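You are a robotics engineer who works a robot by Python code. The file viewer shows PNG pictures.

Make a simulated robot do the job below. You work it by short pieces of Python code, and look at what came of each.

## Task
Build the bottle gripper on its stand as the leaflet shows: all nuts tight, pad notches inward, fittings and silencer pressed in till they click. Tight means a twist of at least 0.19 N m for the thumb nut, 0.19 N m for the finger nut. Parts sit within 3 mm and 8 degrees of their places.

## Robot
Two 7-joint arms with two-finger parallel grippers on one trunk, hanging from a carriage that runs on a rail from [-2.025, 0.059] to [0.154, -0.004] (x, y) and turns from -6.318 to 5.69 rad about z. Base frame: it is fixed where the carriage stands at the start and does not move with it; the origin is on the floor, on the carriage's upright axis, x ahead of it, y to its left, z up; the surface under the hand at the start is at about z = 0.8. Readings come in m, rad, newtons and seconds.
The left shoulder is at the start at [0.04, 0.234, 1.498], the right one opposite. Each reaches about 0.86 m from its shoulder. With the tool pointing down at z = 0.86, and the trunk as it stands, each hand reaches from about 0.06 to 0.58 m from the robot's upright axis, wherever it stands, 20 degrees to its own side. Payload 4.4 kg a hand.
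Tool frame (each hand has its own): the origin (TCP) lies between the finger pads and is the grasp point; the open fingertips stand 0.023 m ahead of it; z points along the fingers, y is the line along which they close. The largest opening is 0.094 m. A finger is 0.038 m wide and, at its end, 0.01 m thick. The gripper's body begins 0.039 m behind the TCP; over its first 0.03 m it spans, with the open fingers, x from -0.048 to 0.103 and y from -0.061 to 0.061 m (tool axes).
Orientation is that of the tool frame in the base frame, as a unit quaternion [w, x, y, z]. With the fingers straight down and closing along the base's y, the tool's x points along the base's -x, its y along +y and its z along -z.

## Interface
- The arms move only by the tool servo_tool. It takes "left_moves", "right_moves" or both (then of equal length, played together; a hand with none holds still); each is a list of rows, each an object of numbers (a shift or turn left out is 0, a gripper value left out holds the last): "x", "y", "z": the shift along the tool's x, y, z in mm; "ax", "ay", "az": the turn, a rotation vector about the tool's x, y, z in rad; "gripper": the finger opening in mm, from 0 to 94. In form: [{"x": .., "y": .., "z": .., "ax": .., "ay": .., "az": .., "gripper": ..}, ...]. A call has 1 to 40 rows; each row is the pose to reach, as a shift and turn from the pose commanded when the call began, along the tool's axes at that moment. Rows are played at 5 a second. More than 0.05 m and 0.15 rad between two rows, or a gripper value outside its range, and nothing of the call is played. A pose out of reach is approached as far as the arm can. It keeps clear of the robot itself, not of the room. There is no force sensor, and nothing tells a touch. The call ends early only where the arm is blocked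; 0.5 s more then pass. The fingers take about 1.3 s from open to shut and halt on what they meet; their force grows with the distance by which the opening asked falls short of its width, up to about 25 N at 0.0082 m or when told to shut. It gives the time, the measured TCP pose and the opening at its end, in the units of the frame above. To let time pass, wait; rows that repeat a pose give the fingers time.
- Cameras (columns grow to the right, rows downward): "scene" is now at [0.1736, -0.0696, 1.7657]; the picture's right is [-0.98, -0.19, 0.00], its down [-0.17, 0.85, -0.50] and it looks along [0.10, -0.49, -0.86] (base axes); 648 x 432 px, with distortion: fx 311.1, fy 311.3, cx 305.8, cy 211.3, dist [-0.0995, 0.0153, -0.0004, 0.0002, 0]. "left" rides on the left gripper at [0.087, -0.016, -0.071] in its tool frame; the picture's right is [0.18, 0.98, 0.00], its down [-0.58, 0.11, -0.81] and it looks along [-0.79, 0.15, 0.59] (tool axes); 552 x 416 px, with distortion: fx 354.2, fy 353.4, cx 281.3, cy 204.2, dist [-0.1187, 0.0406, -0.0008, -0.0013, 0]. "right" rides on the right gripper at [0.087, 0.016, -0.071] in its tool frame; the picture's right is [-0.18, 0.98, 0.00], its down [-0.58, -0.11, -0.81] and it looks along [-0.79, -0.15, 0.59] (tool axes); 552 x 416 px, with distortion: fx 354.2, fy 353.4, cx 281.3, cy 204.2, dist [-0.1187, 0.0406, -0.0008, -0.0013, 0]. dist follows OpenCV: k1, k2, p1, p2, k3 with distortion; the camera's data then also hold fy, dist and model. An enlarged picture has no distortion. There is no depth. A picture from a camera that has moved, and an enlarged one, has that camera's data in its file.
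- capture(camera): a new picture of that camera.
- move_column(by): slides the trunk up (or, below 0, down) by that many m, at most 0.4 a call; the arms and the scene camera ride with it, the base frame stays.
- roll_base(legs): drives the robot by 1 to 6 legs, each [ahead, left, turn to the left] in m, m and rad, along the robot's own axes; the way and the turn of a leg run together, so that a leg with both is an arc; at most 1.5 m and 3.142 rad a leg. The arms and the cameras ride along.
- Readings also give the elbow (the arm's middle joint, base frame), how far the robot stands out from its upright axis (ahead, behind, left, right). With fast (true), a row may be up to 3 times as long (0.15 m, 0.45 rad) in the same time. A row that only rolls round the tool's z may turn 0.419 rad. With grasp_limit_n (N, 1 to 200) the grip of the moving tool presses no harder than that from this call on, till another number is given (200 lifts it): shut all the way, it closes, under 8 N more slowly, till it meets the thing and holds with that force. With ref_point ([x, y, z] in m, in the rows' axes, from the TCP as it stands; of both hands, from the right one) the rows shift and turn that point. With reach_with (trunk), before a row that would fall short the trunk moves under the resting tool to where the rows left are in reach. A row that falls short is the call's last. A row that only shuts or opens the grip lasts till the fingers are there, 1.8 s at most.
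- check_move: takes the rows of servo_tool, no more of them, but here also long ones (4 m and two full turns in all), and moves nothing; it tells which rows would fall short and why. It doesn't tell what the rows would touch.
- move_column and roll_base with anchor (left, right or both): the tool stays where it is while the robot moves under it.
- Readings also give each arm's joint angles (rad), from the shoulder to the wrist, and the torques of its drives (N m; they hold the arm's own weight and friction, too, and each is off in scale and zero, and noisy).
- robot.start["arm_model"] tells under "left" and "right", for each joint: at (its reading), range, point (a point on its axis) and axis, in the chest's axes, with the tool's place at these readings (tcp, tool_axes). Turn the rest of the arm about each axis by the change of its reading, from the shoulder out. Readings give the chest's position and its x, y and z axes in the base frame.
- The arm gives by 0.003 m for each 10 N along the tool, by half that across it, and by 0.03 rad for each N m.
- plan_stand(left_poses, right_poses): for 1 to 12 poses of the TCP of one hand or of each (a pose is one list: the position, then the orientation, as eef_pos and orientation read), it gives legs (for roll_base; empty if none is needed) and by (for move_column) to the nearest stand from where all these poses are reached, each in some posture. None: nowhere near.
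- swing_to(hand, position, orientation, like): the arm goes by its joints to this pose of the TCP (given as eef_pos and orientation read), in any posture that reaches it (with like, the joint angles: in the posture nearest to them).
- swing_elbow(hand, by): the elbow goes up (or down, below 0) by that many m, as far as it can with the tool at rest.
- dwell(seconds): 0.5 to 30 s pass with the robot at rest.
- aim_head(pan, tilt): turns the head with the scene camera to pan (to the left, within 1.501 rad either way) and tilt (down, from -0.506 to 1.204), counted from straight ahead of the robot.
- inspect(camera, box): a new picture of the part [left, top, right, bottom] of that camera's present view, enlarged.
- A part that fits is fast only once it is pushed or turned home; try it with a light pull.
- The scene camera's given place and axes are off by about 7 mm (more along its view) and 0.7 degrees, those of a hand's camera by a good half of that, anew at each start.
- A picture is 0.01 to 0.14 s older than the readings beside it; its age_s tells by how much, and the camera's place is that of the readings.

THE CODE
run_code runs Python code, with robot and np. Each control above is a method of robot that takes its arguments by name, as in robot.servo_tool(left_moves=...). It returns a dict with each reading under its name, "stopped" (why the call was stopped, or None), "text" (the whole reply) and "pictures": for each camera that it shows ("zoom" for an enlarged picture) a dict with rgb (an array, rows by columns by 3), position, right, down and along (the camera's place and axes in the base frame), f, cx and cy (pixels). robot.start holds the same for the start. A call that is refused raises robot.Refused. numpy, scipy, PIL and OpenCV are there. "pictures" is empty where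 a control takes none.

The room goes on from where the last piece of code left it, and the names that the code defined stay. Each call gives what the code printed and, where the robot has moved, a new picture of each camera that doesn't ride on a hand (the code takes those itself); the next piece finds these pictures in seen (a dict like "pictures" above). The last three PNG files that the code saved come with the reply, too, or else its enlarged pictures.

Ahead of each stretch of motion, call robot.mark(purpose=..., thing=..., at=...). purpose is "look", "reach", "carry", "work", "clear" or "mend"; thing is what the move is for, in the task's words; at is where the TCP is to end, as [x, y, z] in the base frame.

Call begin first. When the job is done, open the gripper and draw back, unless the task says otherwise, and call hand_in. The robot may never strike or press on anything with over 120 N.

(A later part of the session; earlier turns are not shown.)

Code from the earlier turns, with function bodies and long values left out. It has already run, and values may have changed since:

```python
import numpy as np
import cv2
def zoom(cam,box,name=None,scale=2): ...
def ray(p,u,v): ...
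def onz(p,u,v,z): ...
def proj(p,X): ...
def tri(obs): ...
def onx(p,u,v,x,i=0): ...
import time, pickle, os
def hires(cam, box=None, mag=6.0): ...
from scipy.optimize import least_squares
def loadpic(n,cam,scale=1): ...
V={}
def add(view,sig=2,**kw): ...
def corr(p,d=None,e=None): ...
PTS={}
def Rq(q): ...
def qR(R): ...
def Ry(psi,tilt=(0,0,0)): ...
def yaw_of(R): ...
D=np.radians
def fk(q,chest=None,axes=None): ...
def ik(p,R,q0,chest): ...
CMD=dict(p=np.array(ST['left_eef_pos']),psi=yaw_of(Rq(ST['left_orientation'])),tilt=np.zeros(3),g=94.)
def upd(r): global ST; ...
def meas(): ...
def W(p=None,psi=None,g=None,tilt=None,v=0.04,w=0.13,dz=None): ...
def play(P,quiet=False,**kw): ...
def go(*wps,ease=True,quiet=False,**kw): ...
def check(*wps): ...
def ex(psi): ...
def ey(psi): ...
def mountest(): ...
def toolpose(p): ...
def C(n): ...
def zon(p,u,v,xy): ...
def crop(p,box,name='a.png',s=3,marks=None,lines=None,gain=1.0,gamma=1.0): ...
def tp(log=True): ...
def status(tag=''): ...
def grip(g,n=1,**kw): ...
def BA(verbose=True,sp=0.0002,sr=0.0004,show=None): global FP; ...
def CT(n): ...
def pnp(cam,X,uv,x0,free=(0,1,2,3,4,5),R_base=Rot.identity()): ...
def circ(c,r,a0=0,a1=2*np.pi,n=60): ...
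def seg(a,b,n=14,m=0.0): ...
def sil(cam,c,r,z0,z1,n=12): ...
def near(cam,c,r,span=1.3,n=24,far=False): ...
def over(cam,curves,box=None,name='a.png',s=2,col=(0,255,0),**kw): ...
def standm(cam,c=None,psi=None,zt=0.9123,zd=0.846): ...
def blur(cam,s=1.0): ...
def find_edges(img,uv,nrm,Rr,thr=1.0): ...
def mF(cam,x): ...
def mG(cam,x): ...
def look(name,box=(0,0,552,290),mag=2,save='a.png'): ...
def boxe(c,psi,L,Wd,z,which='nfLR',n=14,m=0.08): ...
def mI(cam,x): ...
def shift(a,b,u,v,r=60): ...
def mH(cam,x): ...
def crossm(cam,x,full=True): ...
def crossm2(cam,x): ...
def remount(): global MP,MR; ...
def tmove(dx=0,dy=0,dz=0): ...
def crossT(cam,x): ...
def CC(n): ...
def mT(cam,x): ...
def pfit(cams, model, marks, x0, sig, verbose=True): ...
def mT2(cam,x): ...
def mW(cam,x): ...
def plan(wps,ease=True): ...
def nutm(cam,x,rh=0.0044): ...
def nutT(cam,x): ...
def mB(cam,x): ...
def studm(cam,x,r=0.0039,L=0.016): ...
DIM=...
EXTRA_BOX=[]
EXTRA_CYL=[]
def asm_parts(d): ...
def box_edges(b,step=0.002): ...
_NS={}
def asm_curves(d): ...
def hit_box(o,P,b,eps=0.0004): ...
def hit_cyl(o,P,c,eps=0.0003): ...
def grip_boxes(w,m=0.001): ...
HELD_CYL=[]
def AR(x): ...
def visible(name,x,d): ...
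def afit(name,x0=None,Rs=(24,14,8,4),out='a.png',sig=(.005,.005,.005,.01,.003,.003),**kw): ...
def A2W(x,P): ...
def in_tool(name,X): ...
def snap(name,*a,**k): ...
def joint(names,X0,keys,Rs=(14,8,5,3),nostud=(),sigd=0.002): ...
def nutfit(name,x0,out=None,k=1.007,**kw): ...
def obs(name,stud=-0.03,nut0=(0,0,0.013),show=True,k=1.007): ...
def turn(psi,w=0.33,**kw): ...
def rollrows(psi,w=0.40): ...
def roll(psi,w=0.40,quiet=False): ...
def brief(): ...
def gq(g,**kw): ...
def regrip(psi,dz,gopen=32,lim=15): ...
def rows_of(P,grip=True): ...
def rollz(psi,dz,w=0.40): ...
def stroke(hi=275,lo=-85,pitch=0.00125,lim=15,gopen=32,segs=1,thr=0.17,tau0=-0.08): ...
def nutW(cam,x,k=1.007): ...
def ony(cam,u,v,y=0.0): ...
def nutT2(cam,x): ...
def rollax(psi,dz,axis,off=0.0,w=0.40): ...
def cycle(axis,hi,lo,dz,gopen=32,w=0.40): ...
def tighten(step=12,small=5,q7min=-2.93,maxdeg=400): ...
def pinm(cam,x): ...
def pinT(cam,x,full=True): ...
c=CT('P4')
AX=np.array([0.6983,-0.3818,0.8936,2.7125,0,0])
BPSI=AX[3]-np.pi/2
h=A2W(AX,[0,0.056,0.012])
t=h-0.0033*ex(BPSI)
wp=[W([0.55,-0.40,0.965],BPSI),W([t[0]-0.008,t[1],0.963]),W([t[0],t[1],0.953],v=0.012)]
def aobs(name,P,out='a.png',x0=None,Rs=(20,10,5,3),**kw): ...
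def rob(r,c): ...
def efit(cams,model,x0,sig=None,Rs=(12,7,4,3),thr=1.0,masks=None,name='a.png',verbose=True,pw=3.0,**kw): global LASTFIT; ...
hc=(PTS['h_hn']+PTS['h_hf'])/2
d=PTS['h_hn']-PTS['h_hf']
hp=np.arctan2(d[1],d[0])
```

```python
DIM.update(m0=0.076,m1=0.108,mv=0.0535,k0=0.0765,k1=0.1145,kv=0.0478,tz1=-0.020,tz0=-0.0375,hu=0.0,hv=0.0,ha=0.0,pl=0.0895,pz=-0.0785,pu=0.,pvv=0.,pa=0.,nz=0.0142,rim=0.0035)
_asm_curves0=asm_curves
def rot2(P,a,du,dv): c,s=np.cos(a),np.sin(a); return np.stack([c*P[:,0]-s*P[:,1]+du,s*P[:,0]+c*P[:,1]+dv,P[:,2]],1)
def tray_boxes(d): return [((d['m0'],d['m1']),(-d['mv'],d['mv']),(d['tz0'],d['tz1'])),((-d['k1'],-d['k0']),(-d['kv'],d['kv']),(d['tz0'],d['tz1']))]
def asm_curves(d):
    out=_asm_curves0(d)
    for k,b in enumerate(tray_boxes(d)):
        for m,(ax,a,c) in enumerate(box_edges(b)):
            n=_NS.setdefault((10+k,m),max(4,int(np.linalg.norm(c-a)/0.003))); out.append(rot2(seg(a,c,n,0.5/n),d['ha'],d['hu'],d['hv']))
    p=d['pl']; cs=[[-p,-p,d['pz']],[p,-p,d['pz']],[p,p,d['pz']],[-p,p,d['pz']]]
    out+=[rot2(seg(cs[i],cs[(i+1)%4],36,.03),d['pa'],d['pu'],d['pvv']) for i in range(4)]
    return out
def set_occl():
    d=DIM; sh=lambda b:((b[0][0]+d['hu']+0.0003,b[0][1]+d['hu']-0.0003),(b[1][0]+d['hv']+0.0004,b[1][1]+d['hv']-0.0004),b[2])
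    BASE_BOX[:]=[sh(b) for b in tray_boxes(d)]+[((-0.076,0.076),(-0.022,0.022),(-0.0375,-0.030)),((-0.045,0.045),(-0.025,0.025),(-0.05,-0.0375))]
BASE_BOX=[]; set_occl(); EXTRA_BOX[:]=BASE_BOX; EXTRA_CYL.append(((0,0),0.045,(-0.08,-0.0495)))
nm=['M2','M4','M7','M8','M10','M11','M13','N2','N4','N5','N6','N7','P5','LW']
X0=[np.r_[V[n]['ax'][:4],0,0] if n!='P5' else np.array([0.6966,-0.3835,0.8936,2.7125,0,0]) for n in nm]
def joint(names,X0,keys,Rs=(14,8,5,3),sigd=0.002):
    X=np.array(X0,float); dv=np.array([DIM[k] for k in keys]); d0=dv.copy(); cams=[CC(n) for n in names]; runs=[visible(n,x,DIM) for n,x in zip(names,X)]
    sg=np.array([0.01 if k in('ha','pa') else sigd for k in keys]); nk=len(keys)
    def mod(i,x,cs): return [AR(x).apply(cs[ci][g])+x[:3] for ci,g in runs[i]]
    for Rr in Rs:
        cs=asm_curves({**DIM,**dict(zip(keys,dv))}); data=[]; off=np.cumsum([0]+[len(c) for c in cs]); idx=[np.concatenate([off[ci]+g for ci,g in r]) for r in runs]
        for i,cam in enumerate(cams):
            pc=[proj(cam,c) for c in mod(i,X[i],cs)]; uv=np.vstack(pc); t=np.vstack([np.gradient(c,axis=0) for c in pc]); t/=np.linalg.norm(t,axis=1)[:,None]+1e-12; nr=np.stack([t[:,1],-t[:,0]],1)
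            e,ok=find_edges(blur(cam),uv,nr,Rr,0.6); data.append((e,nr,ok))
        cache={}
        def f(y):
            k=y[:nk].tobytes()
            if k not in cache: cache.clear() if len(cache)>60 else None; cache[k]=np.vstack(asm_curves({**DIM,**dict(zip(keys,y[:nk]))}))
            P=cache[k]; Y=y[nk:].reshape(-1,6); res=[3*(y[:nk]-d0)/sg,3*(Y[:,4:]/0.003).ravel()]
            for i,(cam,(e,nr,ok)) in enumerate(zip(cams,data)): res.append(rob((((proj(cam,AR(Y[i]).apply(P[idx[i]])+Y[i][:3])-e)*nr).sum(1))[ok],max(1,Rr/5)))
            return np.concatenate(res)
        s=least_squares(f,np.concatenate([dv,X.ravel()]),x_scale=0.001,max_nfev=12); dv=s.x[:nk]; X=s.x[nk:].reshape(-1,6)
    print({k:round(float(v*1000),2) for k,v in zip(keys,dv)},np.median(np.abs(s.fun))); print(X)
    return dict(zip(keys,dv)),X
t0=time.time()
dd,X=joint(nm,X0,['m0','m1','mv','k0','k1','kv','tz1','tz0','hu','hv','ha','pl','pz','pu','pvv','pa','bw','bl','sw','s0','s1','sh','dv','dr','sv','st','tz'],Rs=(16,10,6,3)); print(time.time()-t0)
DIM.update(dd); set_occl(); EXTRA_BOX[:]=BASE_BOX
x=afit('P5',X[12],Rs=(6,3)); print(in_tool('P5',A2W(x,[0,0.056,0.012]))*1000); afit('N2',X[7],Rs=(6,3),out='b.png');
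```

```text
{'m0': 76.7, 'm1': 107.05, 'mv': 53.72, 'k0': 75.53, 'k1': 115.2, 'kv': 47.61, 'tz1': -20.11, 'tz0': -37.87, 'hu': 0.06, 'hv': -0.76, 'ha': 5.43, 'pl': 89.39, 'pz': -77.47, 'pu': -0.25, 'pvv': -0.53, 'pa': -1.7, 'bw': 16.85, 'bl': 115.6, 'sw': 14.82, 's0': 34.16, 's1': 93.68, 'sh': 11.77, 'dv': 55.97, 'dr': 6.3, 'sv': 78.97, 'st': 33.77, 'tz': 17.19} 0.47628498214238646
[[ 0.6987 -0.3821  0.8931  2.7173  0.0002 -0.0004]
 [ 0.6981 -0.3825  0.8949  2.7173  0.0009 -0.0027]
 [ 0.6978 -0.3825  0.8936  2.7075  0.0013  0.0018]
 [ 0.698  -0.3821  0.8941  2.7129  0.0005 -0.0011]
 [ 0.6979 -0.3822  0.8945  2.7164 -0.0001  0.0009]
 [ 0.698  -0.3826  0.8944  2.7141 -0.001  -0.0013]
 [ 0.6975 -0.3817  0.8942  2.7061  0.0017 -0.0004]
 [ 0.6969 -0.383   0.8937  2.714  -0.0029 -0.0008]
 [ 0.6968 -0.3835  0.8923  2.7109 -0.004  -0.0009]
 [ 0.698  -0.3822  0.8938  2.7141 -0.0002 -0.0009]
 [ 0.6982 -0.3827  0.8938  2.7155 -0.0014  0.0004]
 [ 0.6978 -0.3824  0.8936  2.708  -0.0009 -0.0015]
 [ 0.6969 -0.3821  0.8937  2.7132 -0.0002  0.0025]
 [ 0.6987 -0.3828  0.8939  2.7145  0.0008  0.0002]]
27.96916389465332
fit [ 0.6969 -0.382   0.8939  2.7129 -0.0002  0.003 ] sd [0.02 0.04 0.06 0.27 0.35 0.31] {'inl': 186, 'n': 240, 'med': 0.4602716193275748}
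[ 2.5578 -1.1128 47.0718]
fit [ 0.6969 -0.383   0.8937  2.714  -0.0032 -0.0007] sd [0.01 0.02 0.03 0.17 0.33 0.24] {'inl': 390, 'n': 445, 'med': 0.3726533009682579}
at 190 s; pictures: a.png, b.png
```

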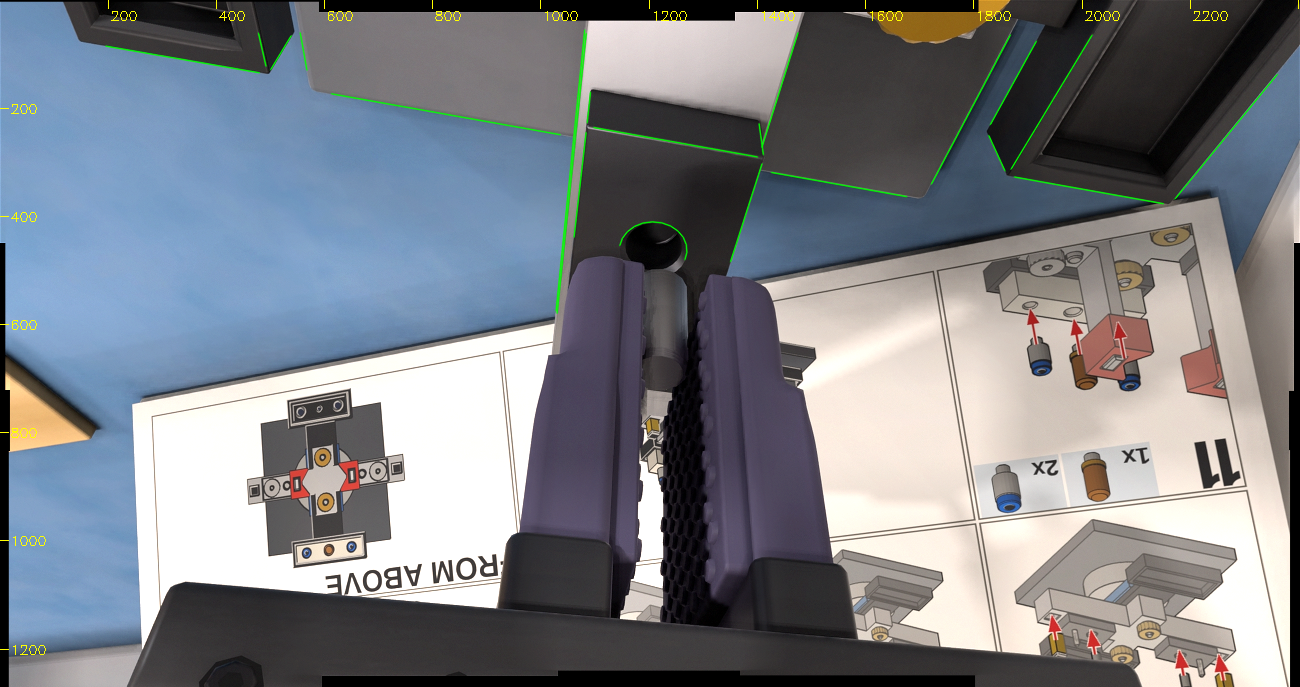

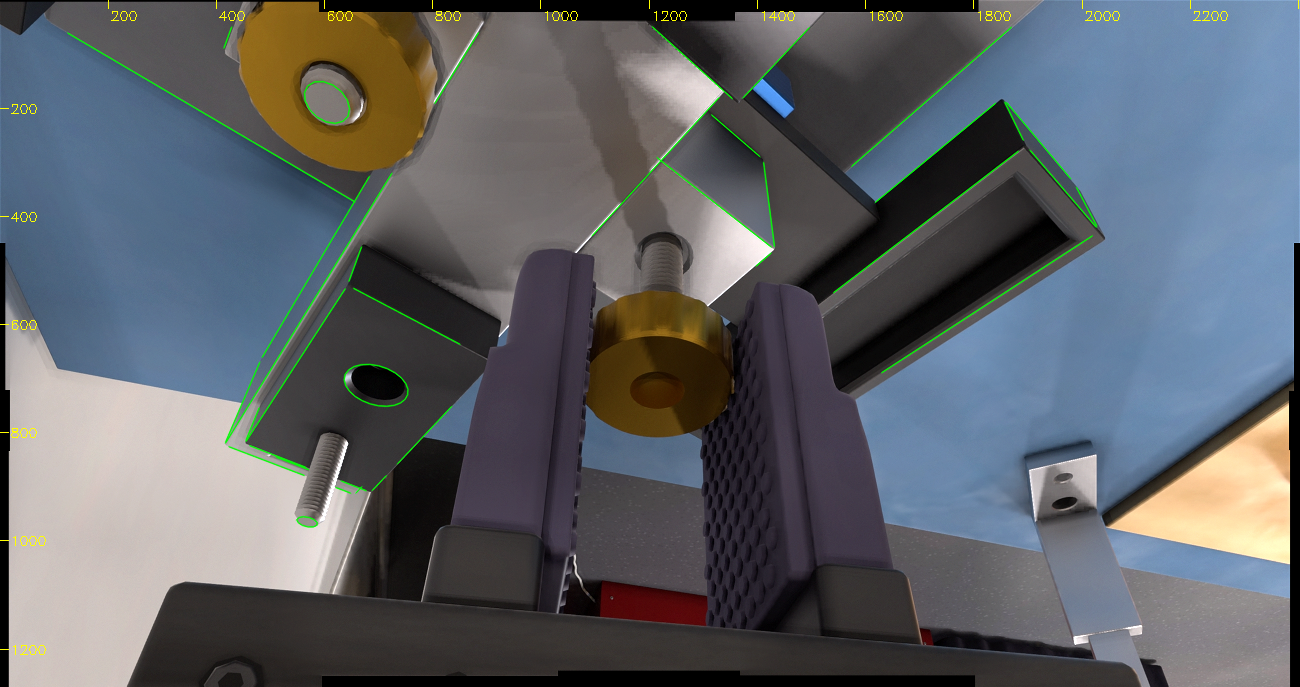

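```python
DIM['m1']=0.1095; DIM['m0']=0.0758; set_occl(); EXTRA_BOX[:]=BASE_BOX
AX=np.array([0.6975,-0.3822,0.8938,2.7128,0,0])
go(W(tmove(-0.0007,-0.0011,0.002),v=0.003),W(tmove(-0.0007,-0.0011,0.009),v=0.004),quiet=True); brief()
s,x=aobs('P6',[0,0.056,0.012],box=[800,100,1700,900],Rs=(12,6,3))
```

```text
t=191.2 psi=65 w=0.0088 q7=-0.227 tau7=0.01 tau=[8.01, 24.37, 9.51, 3.51]
P6 (1271, 2402, 3)
fit [ 0.6973 -0.3832  0.8933  2.7143 -0.0006  0.0014] sd [0.02 0.04 0.07 0.3  0.39 0.36] {'inl': 138, 'n': 213, 'med': 0.4078308983980563}
P6 target in tool [ 2.33  0.89 38.65] asm yaw - tool yaw 0.1
at 191 s; pictures: scene, a.png
```

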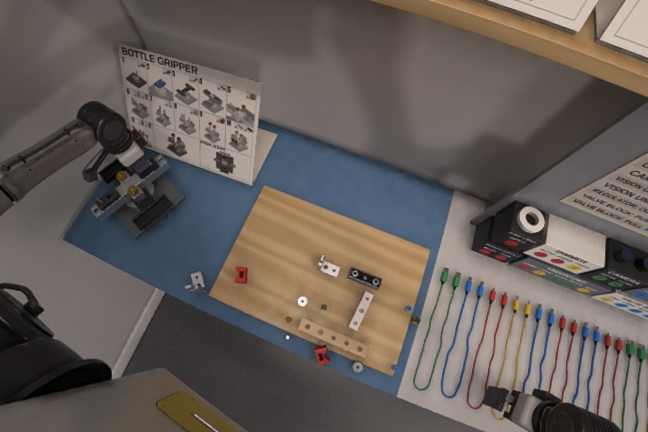

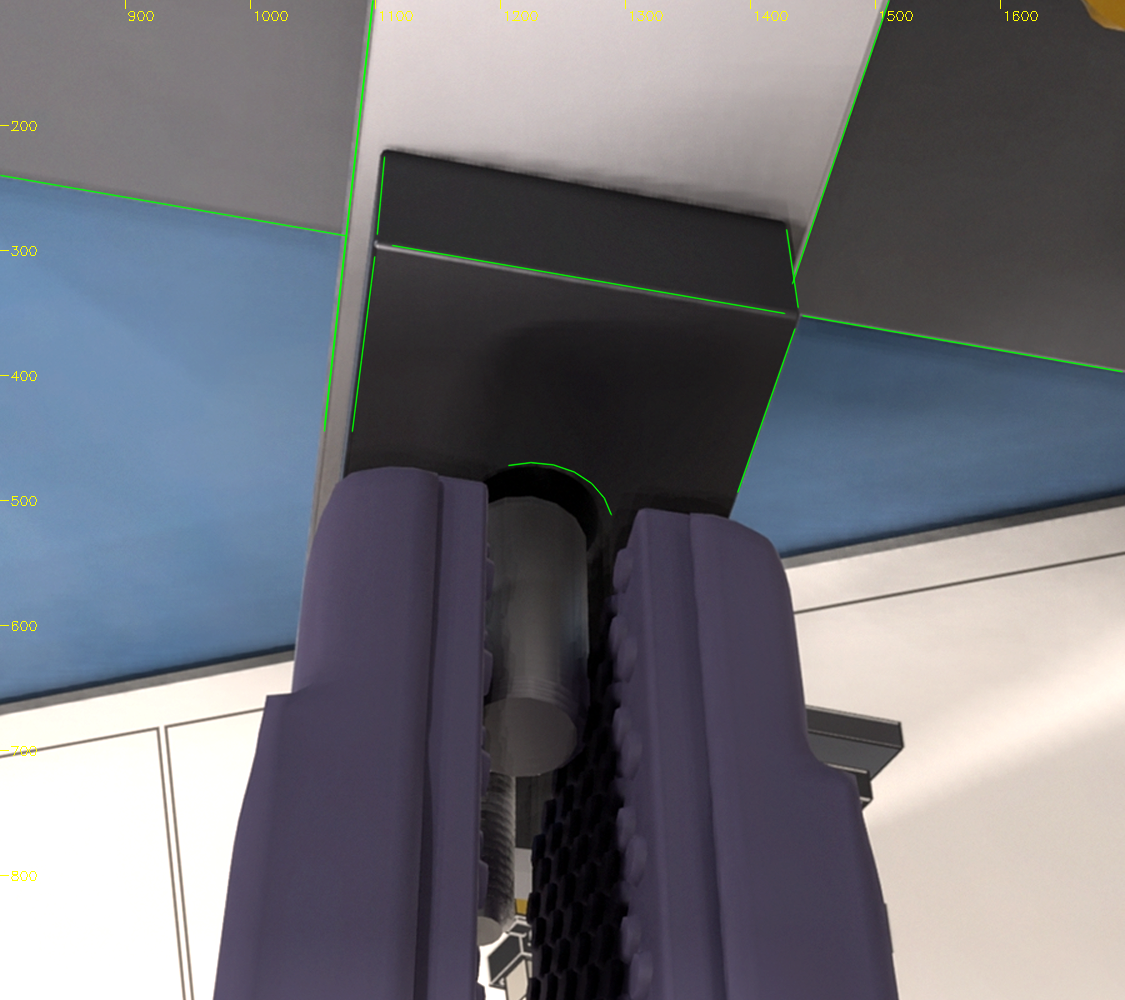

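```python
robot.mark(purpose='work',thing='dowel pin',at=[float(CMD['p'][0]),float(CMD['p'][1]),0.929])
go(W(tmove(-0.0007,0.0006,0.001),v=0.002),W(tmove(-0.0007,0.0006,0.008),v=0.003),quiet=True); brief()
s,x=aobs('P7',[0,0.056,0.012],box=[800,100,1700,900],Rs=(12,6,3))
xpin=efit(CT('P7'),lambda c,x:pinT(c,x,False)[:2],[0.0033,0,0.0152,0,0],sig=[.01,.0001,.001,.003,.1],Rs=(10,6,3),thr=0.4,name=None)
```

```text
t=192.6 psi=65 w=0.0088 q7=-0.237 tau7=-0.14 tau=[7.06, 24.57, 9.98, 3.49]
P7 (1271, 2402, 3)
fit [ 0.697  -0.3827  0.8934  2.7131 -0.0002  0.003 ] sd [0.02 0.04 0.06 0.28 0.35 0.33] {'inl': 142, 'n': 228, 'med': 0.4823143742648802}
P7 target in tool [ 3.33 -0.25 30.51] asm yaw - tool yaw 0.03
fit [ 0.0032 -0.      0.0154 -0.     -0.0126] sd [ 0.19  0.03  0.19  1.   10.84] {'inl': 30, 'n': 32, 'med': 0.29742936981278617}
at 193 s; pictures: scene, a.png
```

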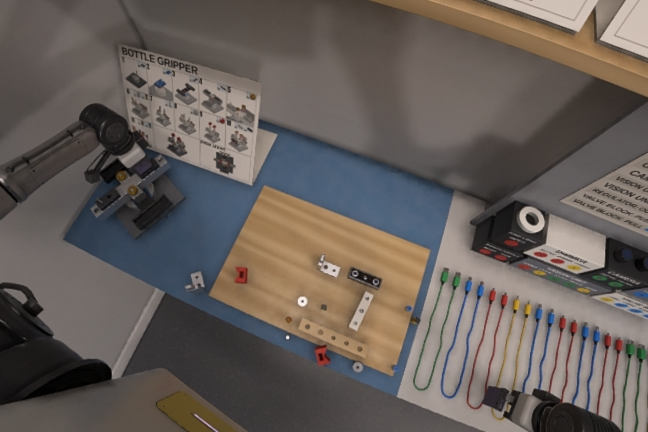

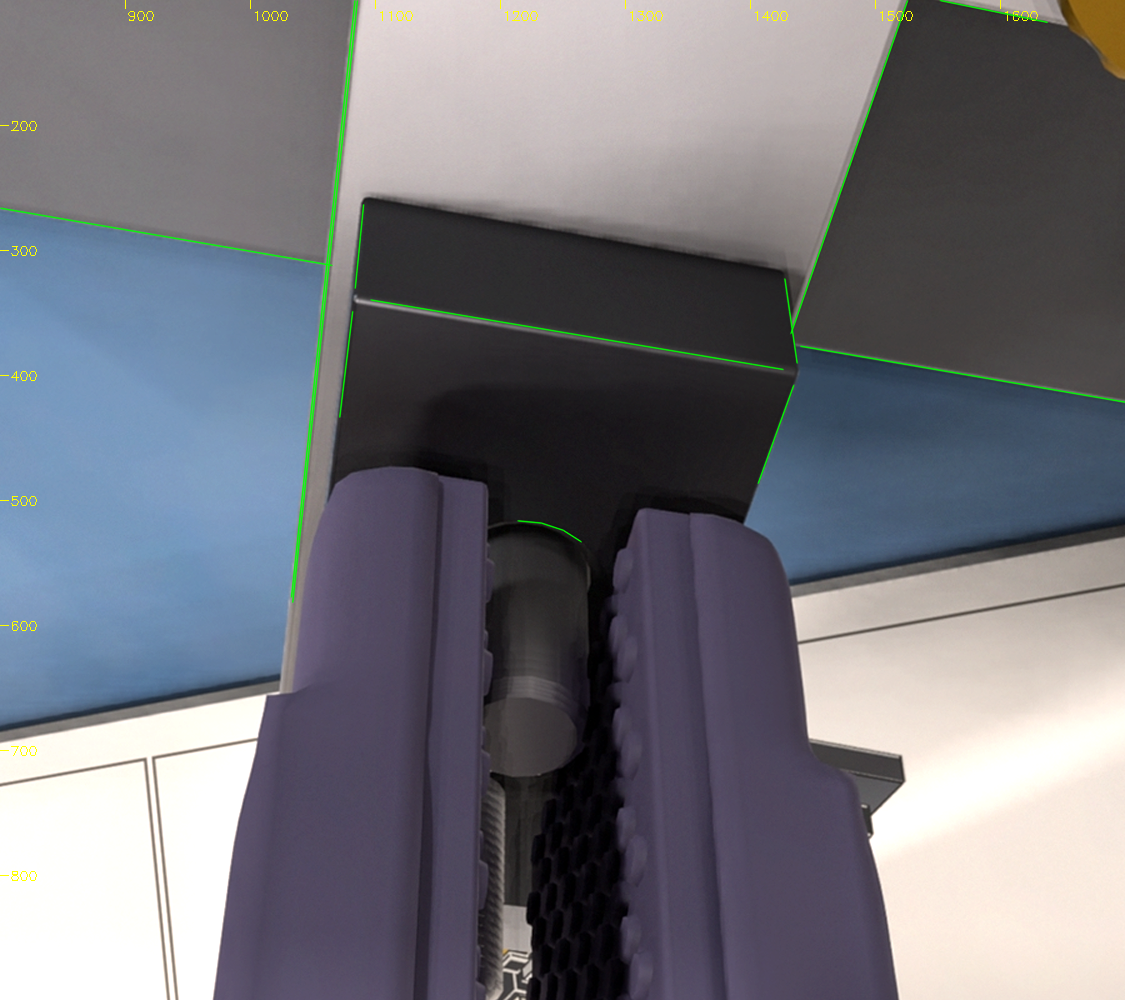

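```python
go(W(tmove(0,-0.0001,0.008),v=0.003),quiet=True); brief()
s,x=aobs('P8',[0,0.056,0.012],box=[800,100,1700,900],Rs=(12,6,3))
xpin=efit(CT('P8'),lambda c,x:pinT(c,x,False)[:2],[0.0033,0,0.0152,0,0],sig=[.01,.0001,.001,.003,.1],Rs=(10,6,3),thr=0.4,name=None); print('stands out',s[2]-xpin[2])
```

```text
t=193.6 psi=65 w=0.0088 q7=-0.241 tau7=0.02 tau=[4.67, 19.75, 6.76, 1.88]
P8 (1271, 2402, 3)
fit [ 0.6977 -0.3825  0.893   2.7075 -0.0015 -0.0007] sd [0.04 0.06 0.09 0.47 0.6  0.48] {'inl': 105, 'n': 229, 'med': 0.7321409990153186}
P8 target in tool [ 3.82  0.01 22.96] asm yaw - tool yaw -0.29
fit [ 0.0032 -0.      0.0153 -0.     -0.0062] sd [ 0.19  0.03  0.19  1.   10.5 ] {'inl': 31, 'n': 32, 'med': 0.32522348208344687}
stands out 0.007648720143059305
at 194 s; pictures: scene, a.png
```

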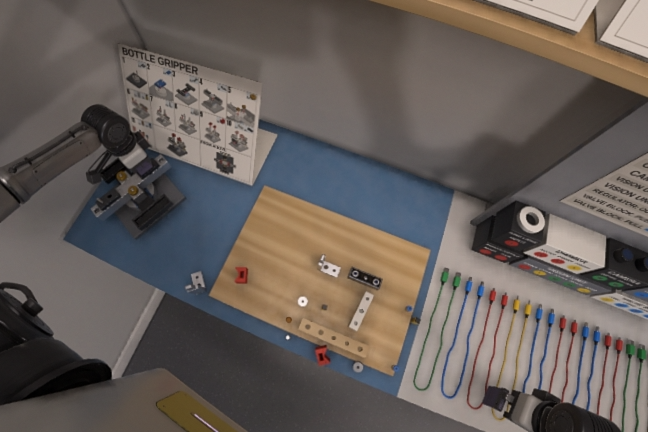

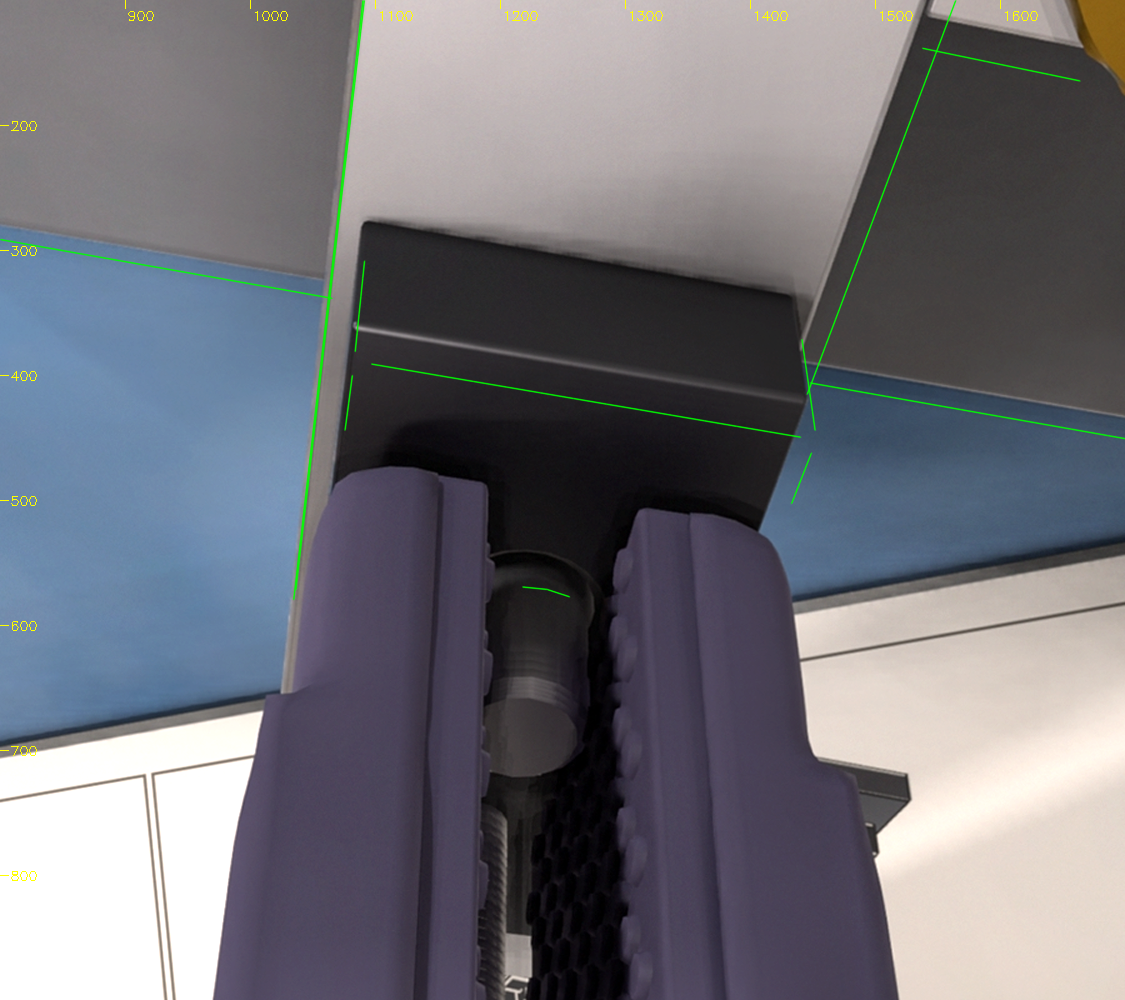

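```python
def coarse(cam,curves,x0,rng=((-.003,.003),(-.003,.003),(-.009,.003)),step=0.0005,s=3.0):
    # translation-only search that maximises the edge strength across the model's curves
    b=blur(cam,s); k='_g%g'%s
    if k not in cam: cam[k]=(cv2.Sobel(b,cv2.CV_32F,1,0)/8,cv2.Sobel(b,cv2.CV_32F,0,1)/8)
    gx,gy=cam[k]; P=np.vstack(curves); pc=[proj(cam,c) for c in curves]; t=np.vstack([np.gradient(c,axis=0) for c in pc]); t/=np.linalg.norm(t,axis=1)[:,None]+1e-12
    G=np.stack(np.meshgrid(*[np.arange(a,b_+1e-9,step) for a,b_ in rng],indexing='ij'),-1).reshape(-1,3)
    uv=proj(cam,(P[None]+G[:,None]).reshape(-1,3)).reshape(len(G),-1,2); u=np.clip(uv[...,0].round().astype(int),0,b.shape[1]-1); v=np.clip(uv[...,1].round().astype(int),0,b.shape[0]-1)
    g=np.linalg.norm(gx[v,u]*t[None,:,1,None]-gy[v,u]*t[None,:,0,None],axis=2); sc=np.sqrt(np.minimum(g,6)).mean(1); return G[sc.argmax()]
_afit=afit
def afit(name,x0=None,Rs=(8,5,3),search=True,**kw):
    x0=(AX if x0 is None else np.array(x0)).copy()
    if search:
        cs=asm_curves(DIM); x0[:3]+=coarse(CC(name),[A2W(x0,cs[i][g]) for i,g in visible(name,x0,DIM)],x0)
    return _afit(name,x0,Rs=Rs,**kw)
def aobs(name,P,out='a.png',x0=None,new=True,**kw):
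    if new: snap(name,save=None)
    x=afit(name,x0,out=out,**kw); s=in_tool(name,A2W(x,P)); print(name,'target in tool',(s*1000).round(2),'asm yaw - tool yaw',round((np.degrees(x[3]-V[name]['cmd']['psi'])+45)%90-45,2),'z lag mm',round((AX[2]-x[2])*1000,1)); return s,x
s,x=aobs('P8',[0,0.056,0.012],new=False,box=[800,100,1700,900]); print('stands out',s[2]-xpin[2])
# hole depth from the close picture
c=CC('LW'); xw=V['LW']['ax']=afit('LW',[0.6987,-0.3828,0.8939,2.7145,0,0],search=False,out=None)
over(c,[A2W(xw,circ([0,0.056,z],0.0053)) for z in(0.011,0.004,0.002,0.0)],[1250,150,1620,480],'b.png',2.5,gain=2.5);
```

```text
fit [ 0.697  -0.3823  0.8895  2.7147  0.001   0.0017] sd [0.02 0.03 0.05 0.32 0.37 0.29] {'inl': 156, 'n': 229, 'med': 0.40937600960953124}
P8 target in tool [ 3.72 -0.23 26.52] asm yaw - tool yaw 0.12 z lag mm 4.3
stands out 0.011209058420225258
fit [ 0.6987 -0.3828  0.8939  2.7145 -0.0001  0.0004] sd [0.01 0.02 0.02 0.2  0.28 0.25] {'inl': 234, 'n': 447, 'med': 0.8039379247411849}
at 194 s; pictures: a.png, b.png
```

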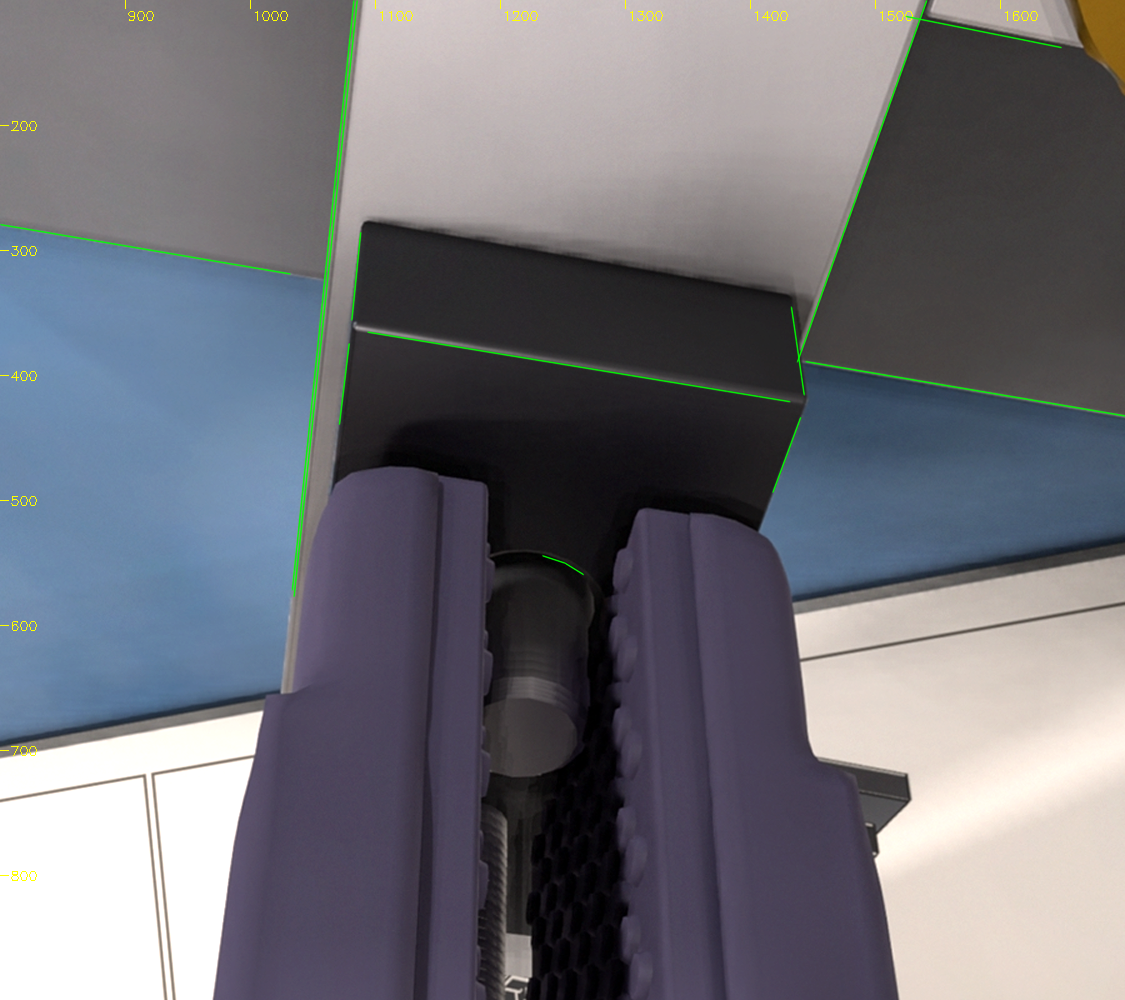

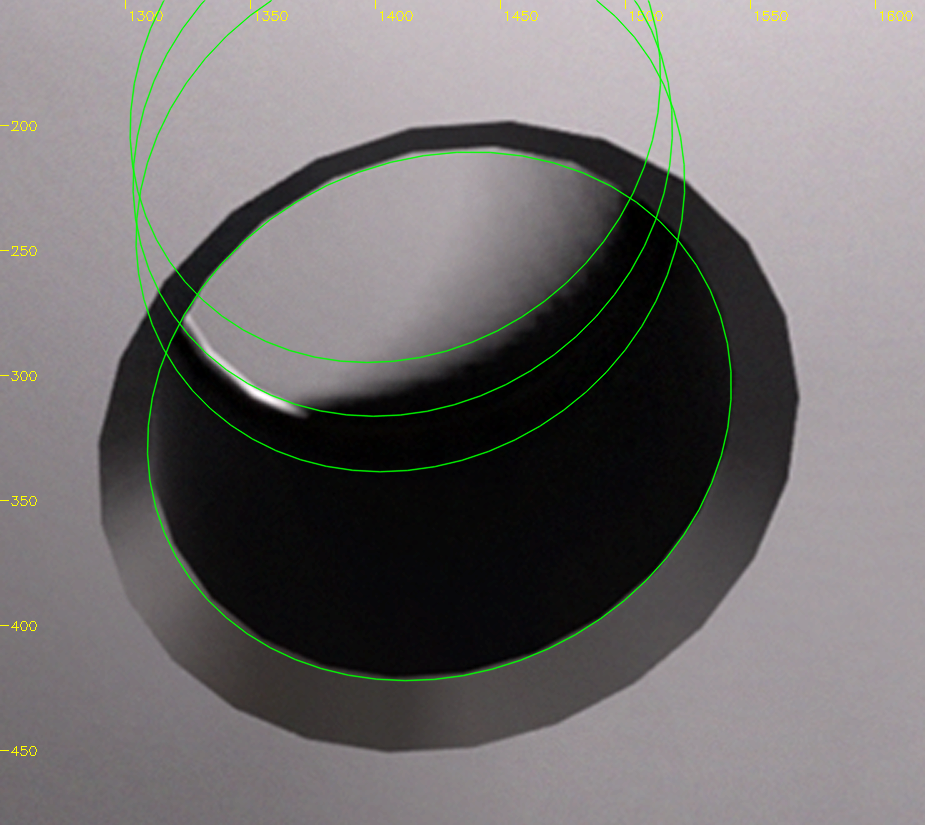

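```python
go(W(tmove(0,0,0.003),v=0.002),quiet=True); brief()
s,x=aobs('P9',[0,0.056,0.012],x0=AX-[0,0,0.004,0,0,0],box=[800,100,1700,900],out=None)
xpin=efit(CT('P9'),lambda c,x:pinT(c,x,False)[:2],[0.0033,0,0.0152,0,0],sig=[.01,.0001,.001,.003,.1],Rs=(10,6,3),thr=0.4,name='a.png',box=[1050,450,1400,850],s=2,gain=2.5); print('stands out',s[2]-xpin[2])
```

```text
t=194.3 psi=65 w=0.0089 q7=-0.244 tau7=-0.08 tau=[5.02, 19.19, 5.7, 0.52]
P9 (1271, 2402, 3)
fit [ 0.6972 -0.3816  0.8879  2.7136 -0.0009  0.0019] sd [0.02 0.03 0.05 0.27 0.33 0.31] {'inl': 175, 'n': 226, 'med': 0.4727107528370434}
P9 target in tool [ 4.4  -0.42 25.  ] asm yaw - tool yaw 0.06 z lag mm 5.9
fit [ 0.0028  0.      0.0144 -0.     -0.0151] sd [ 0.23  0.03  0.22  1.   11.32] {'inl': 29, 'n': 32, 'med': 0.34615129184075616}
stands out 0.010546400049929492
at 194 s; pictures: scene, a.png
```

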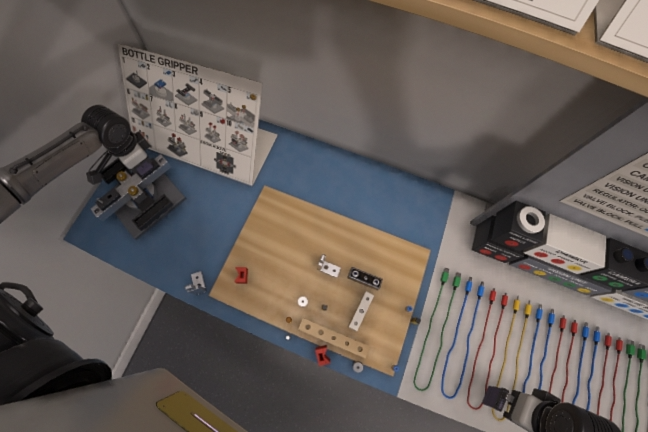

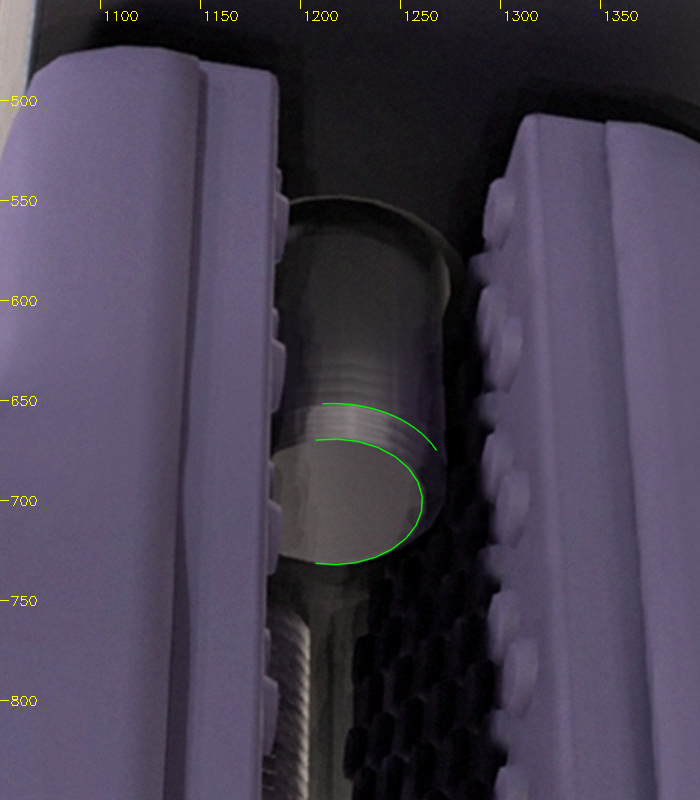

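```python
robot.mark(purpose='clear',thing='dowel pin',at=[0.66,-0.42,0.96])
go(W(dz=0.0055,v=0.006),quiet=True); gq(22); HELD_CYL[:]=[]
s,x=aobs('P10',[0,0.056,0.012],out=None)
cm=CC('P10'); xp=efit(cm,lambda c,y:[A2W(x,circ([y[0],0.056+y[1],y[2]],0.0039,n=24))],[0,0,0.0225],sig=[.0003,.0003,.01],Rs=(14,8,4),thr=0.4,box=[1000,400,1450,900],s=1.8,gain=2.5); print('pin top above slide',xp[2]-0.012)
EXTRA_CYL.append(((0,0.056),0.005,(0.012,0.0225)))
p2=np.array([0.1646,-0.1865,0.822]); psi=D(85)
robot.mark(purpose='reach',thing='dowel pin',at=[float(p2[0]),float(p2[1]),0.837])
t=p2-0.002*ex(psi)
wp=[W(dz=0.025,v=0.025),W([0.64,-0.425,0.962]),W([0.36,-0.31,0.945],D(78)),W([0.19,-0.205,0.915],psi),W([t[0],t[1],0.89]),W(dz=-0.025,v=0.02)]
check(*wp); go(*wp,quiet=True); brief()
snap('Q1');
```

```text
P10 (1271, 2402, 3)
fit [ 0.6977 -0.3833  0.8946  2.7131  0.0016  0.0036] sd [0.02 0.03 0.04 0.27 0.34 0.29] {'inl': 192, 'n': 262, 'med': 0.6093857834497864}
P10 target in tool [ 3.12  0.76 23.86] asm yaw - tool yaw 0.03 z lag mm -0.8
fit [ 0.0001 -0.      0.0235] sd [0.04 0.1  0.1 ] {'inl': 22, 'n': 24, 'med': 0.3498644841067823}
pin top above slide 0.011534586728959309
18 every row is in reach
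  t=199.9 psi=85 w=0.0226 q7=0.984 tau7=-0.08 tau=[0.94, -1.83, -0.51, 9.58]
Q1 (1271, 2402, 3)
at 200 s; pictures: scene, a.png
```

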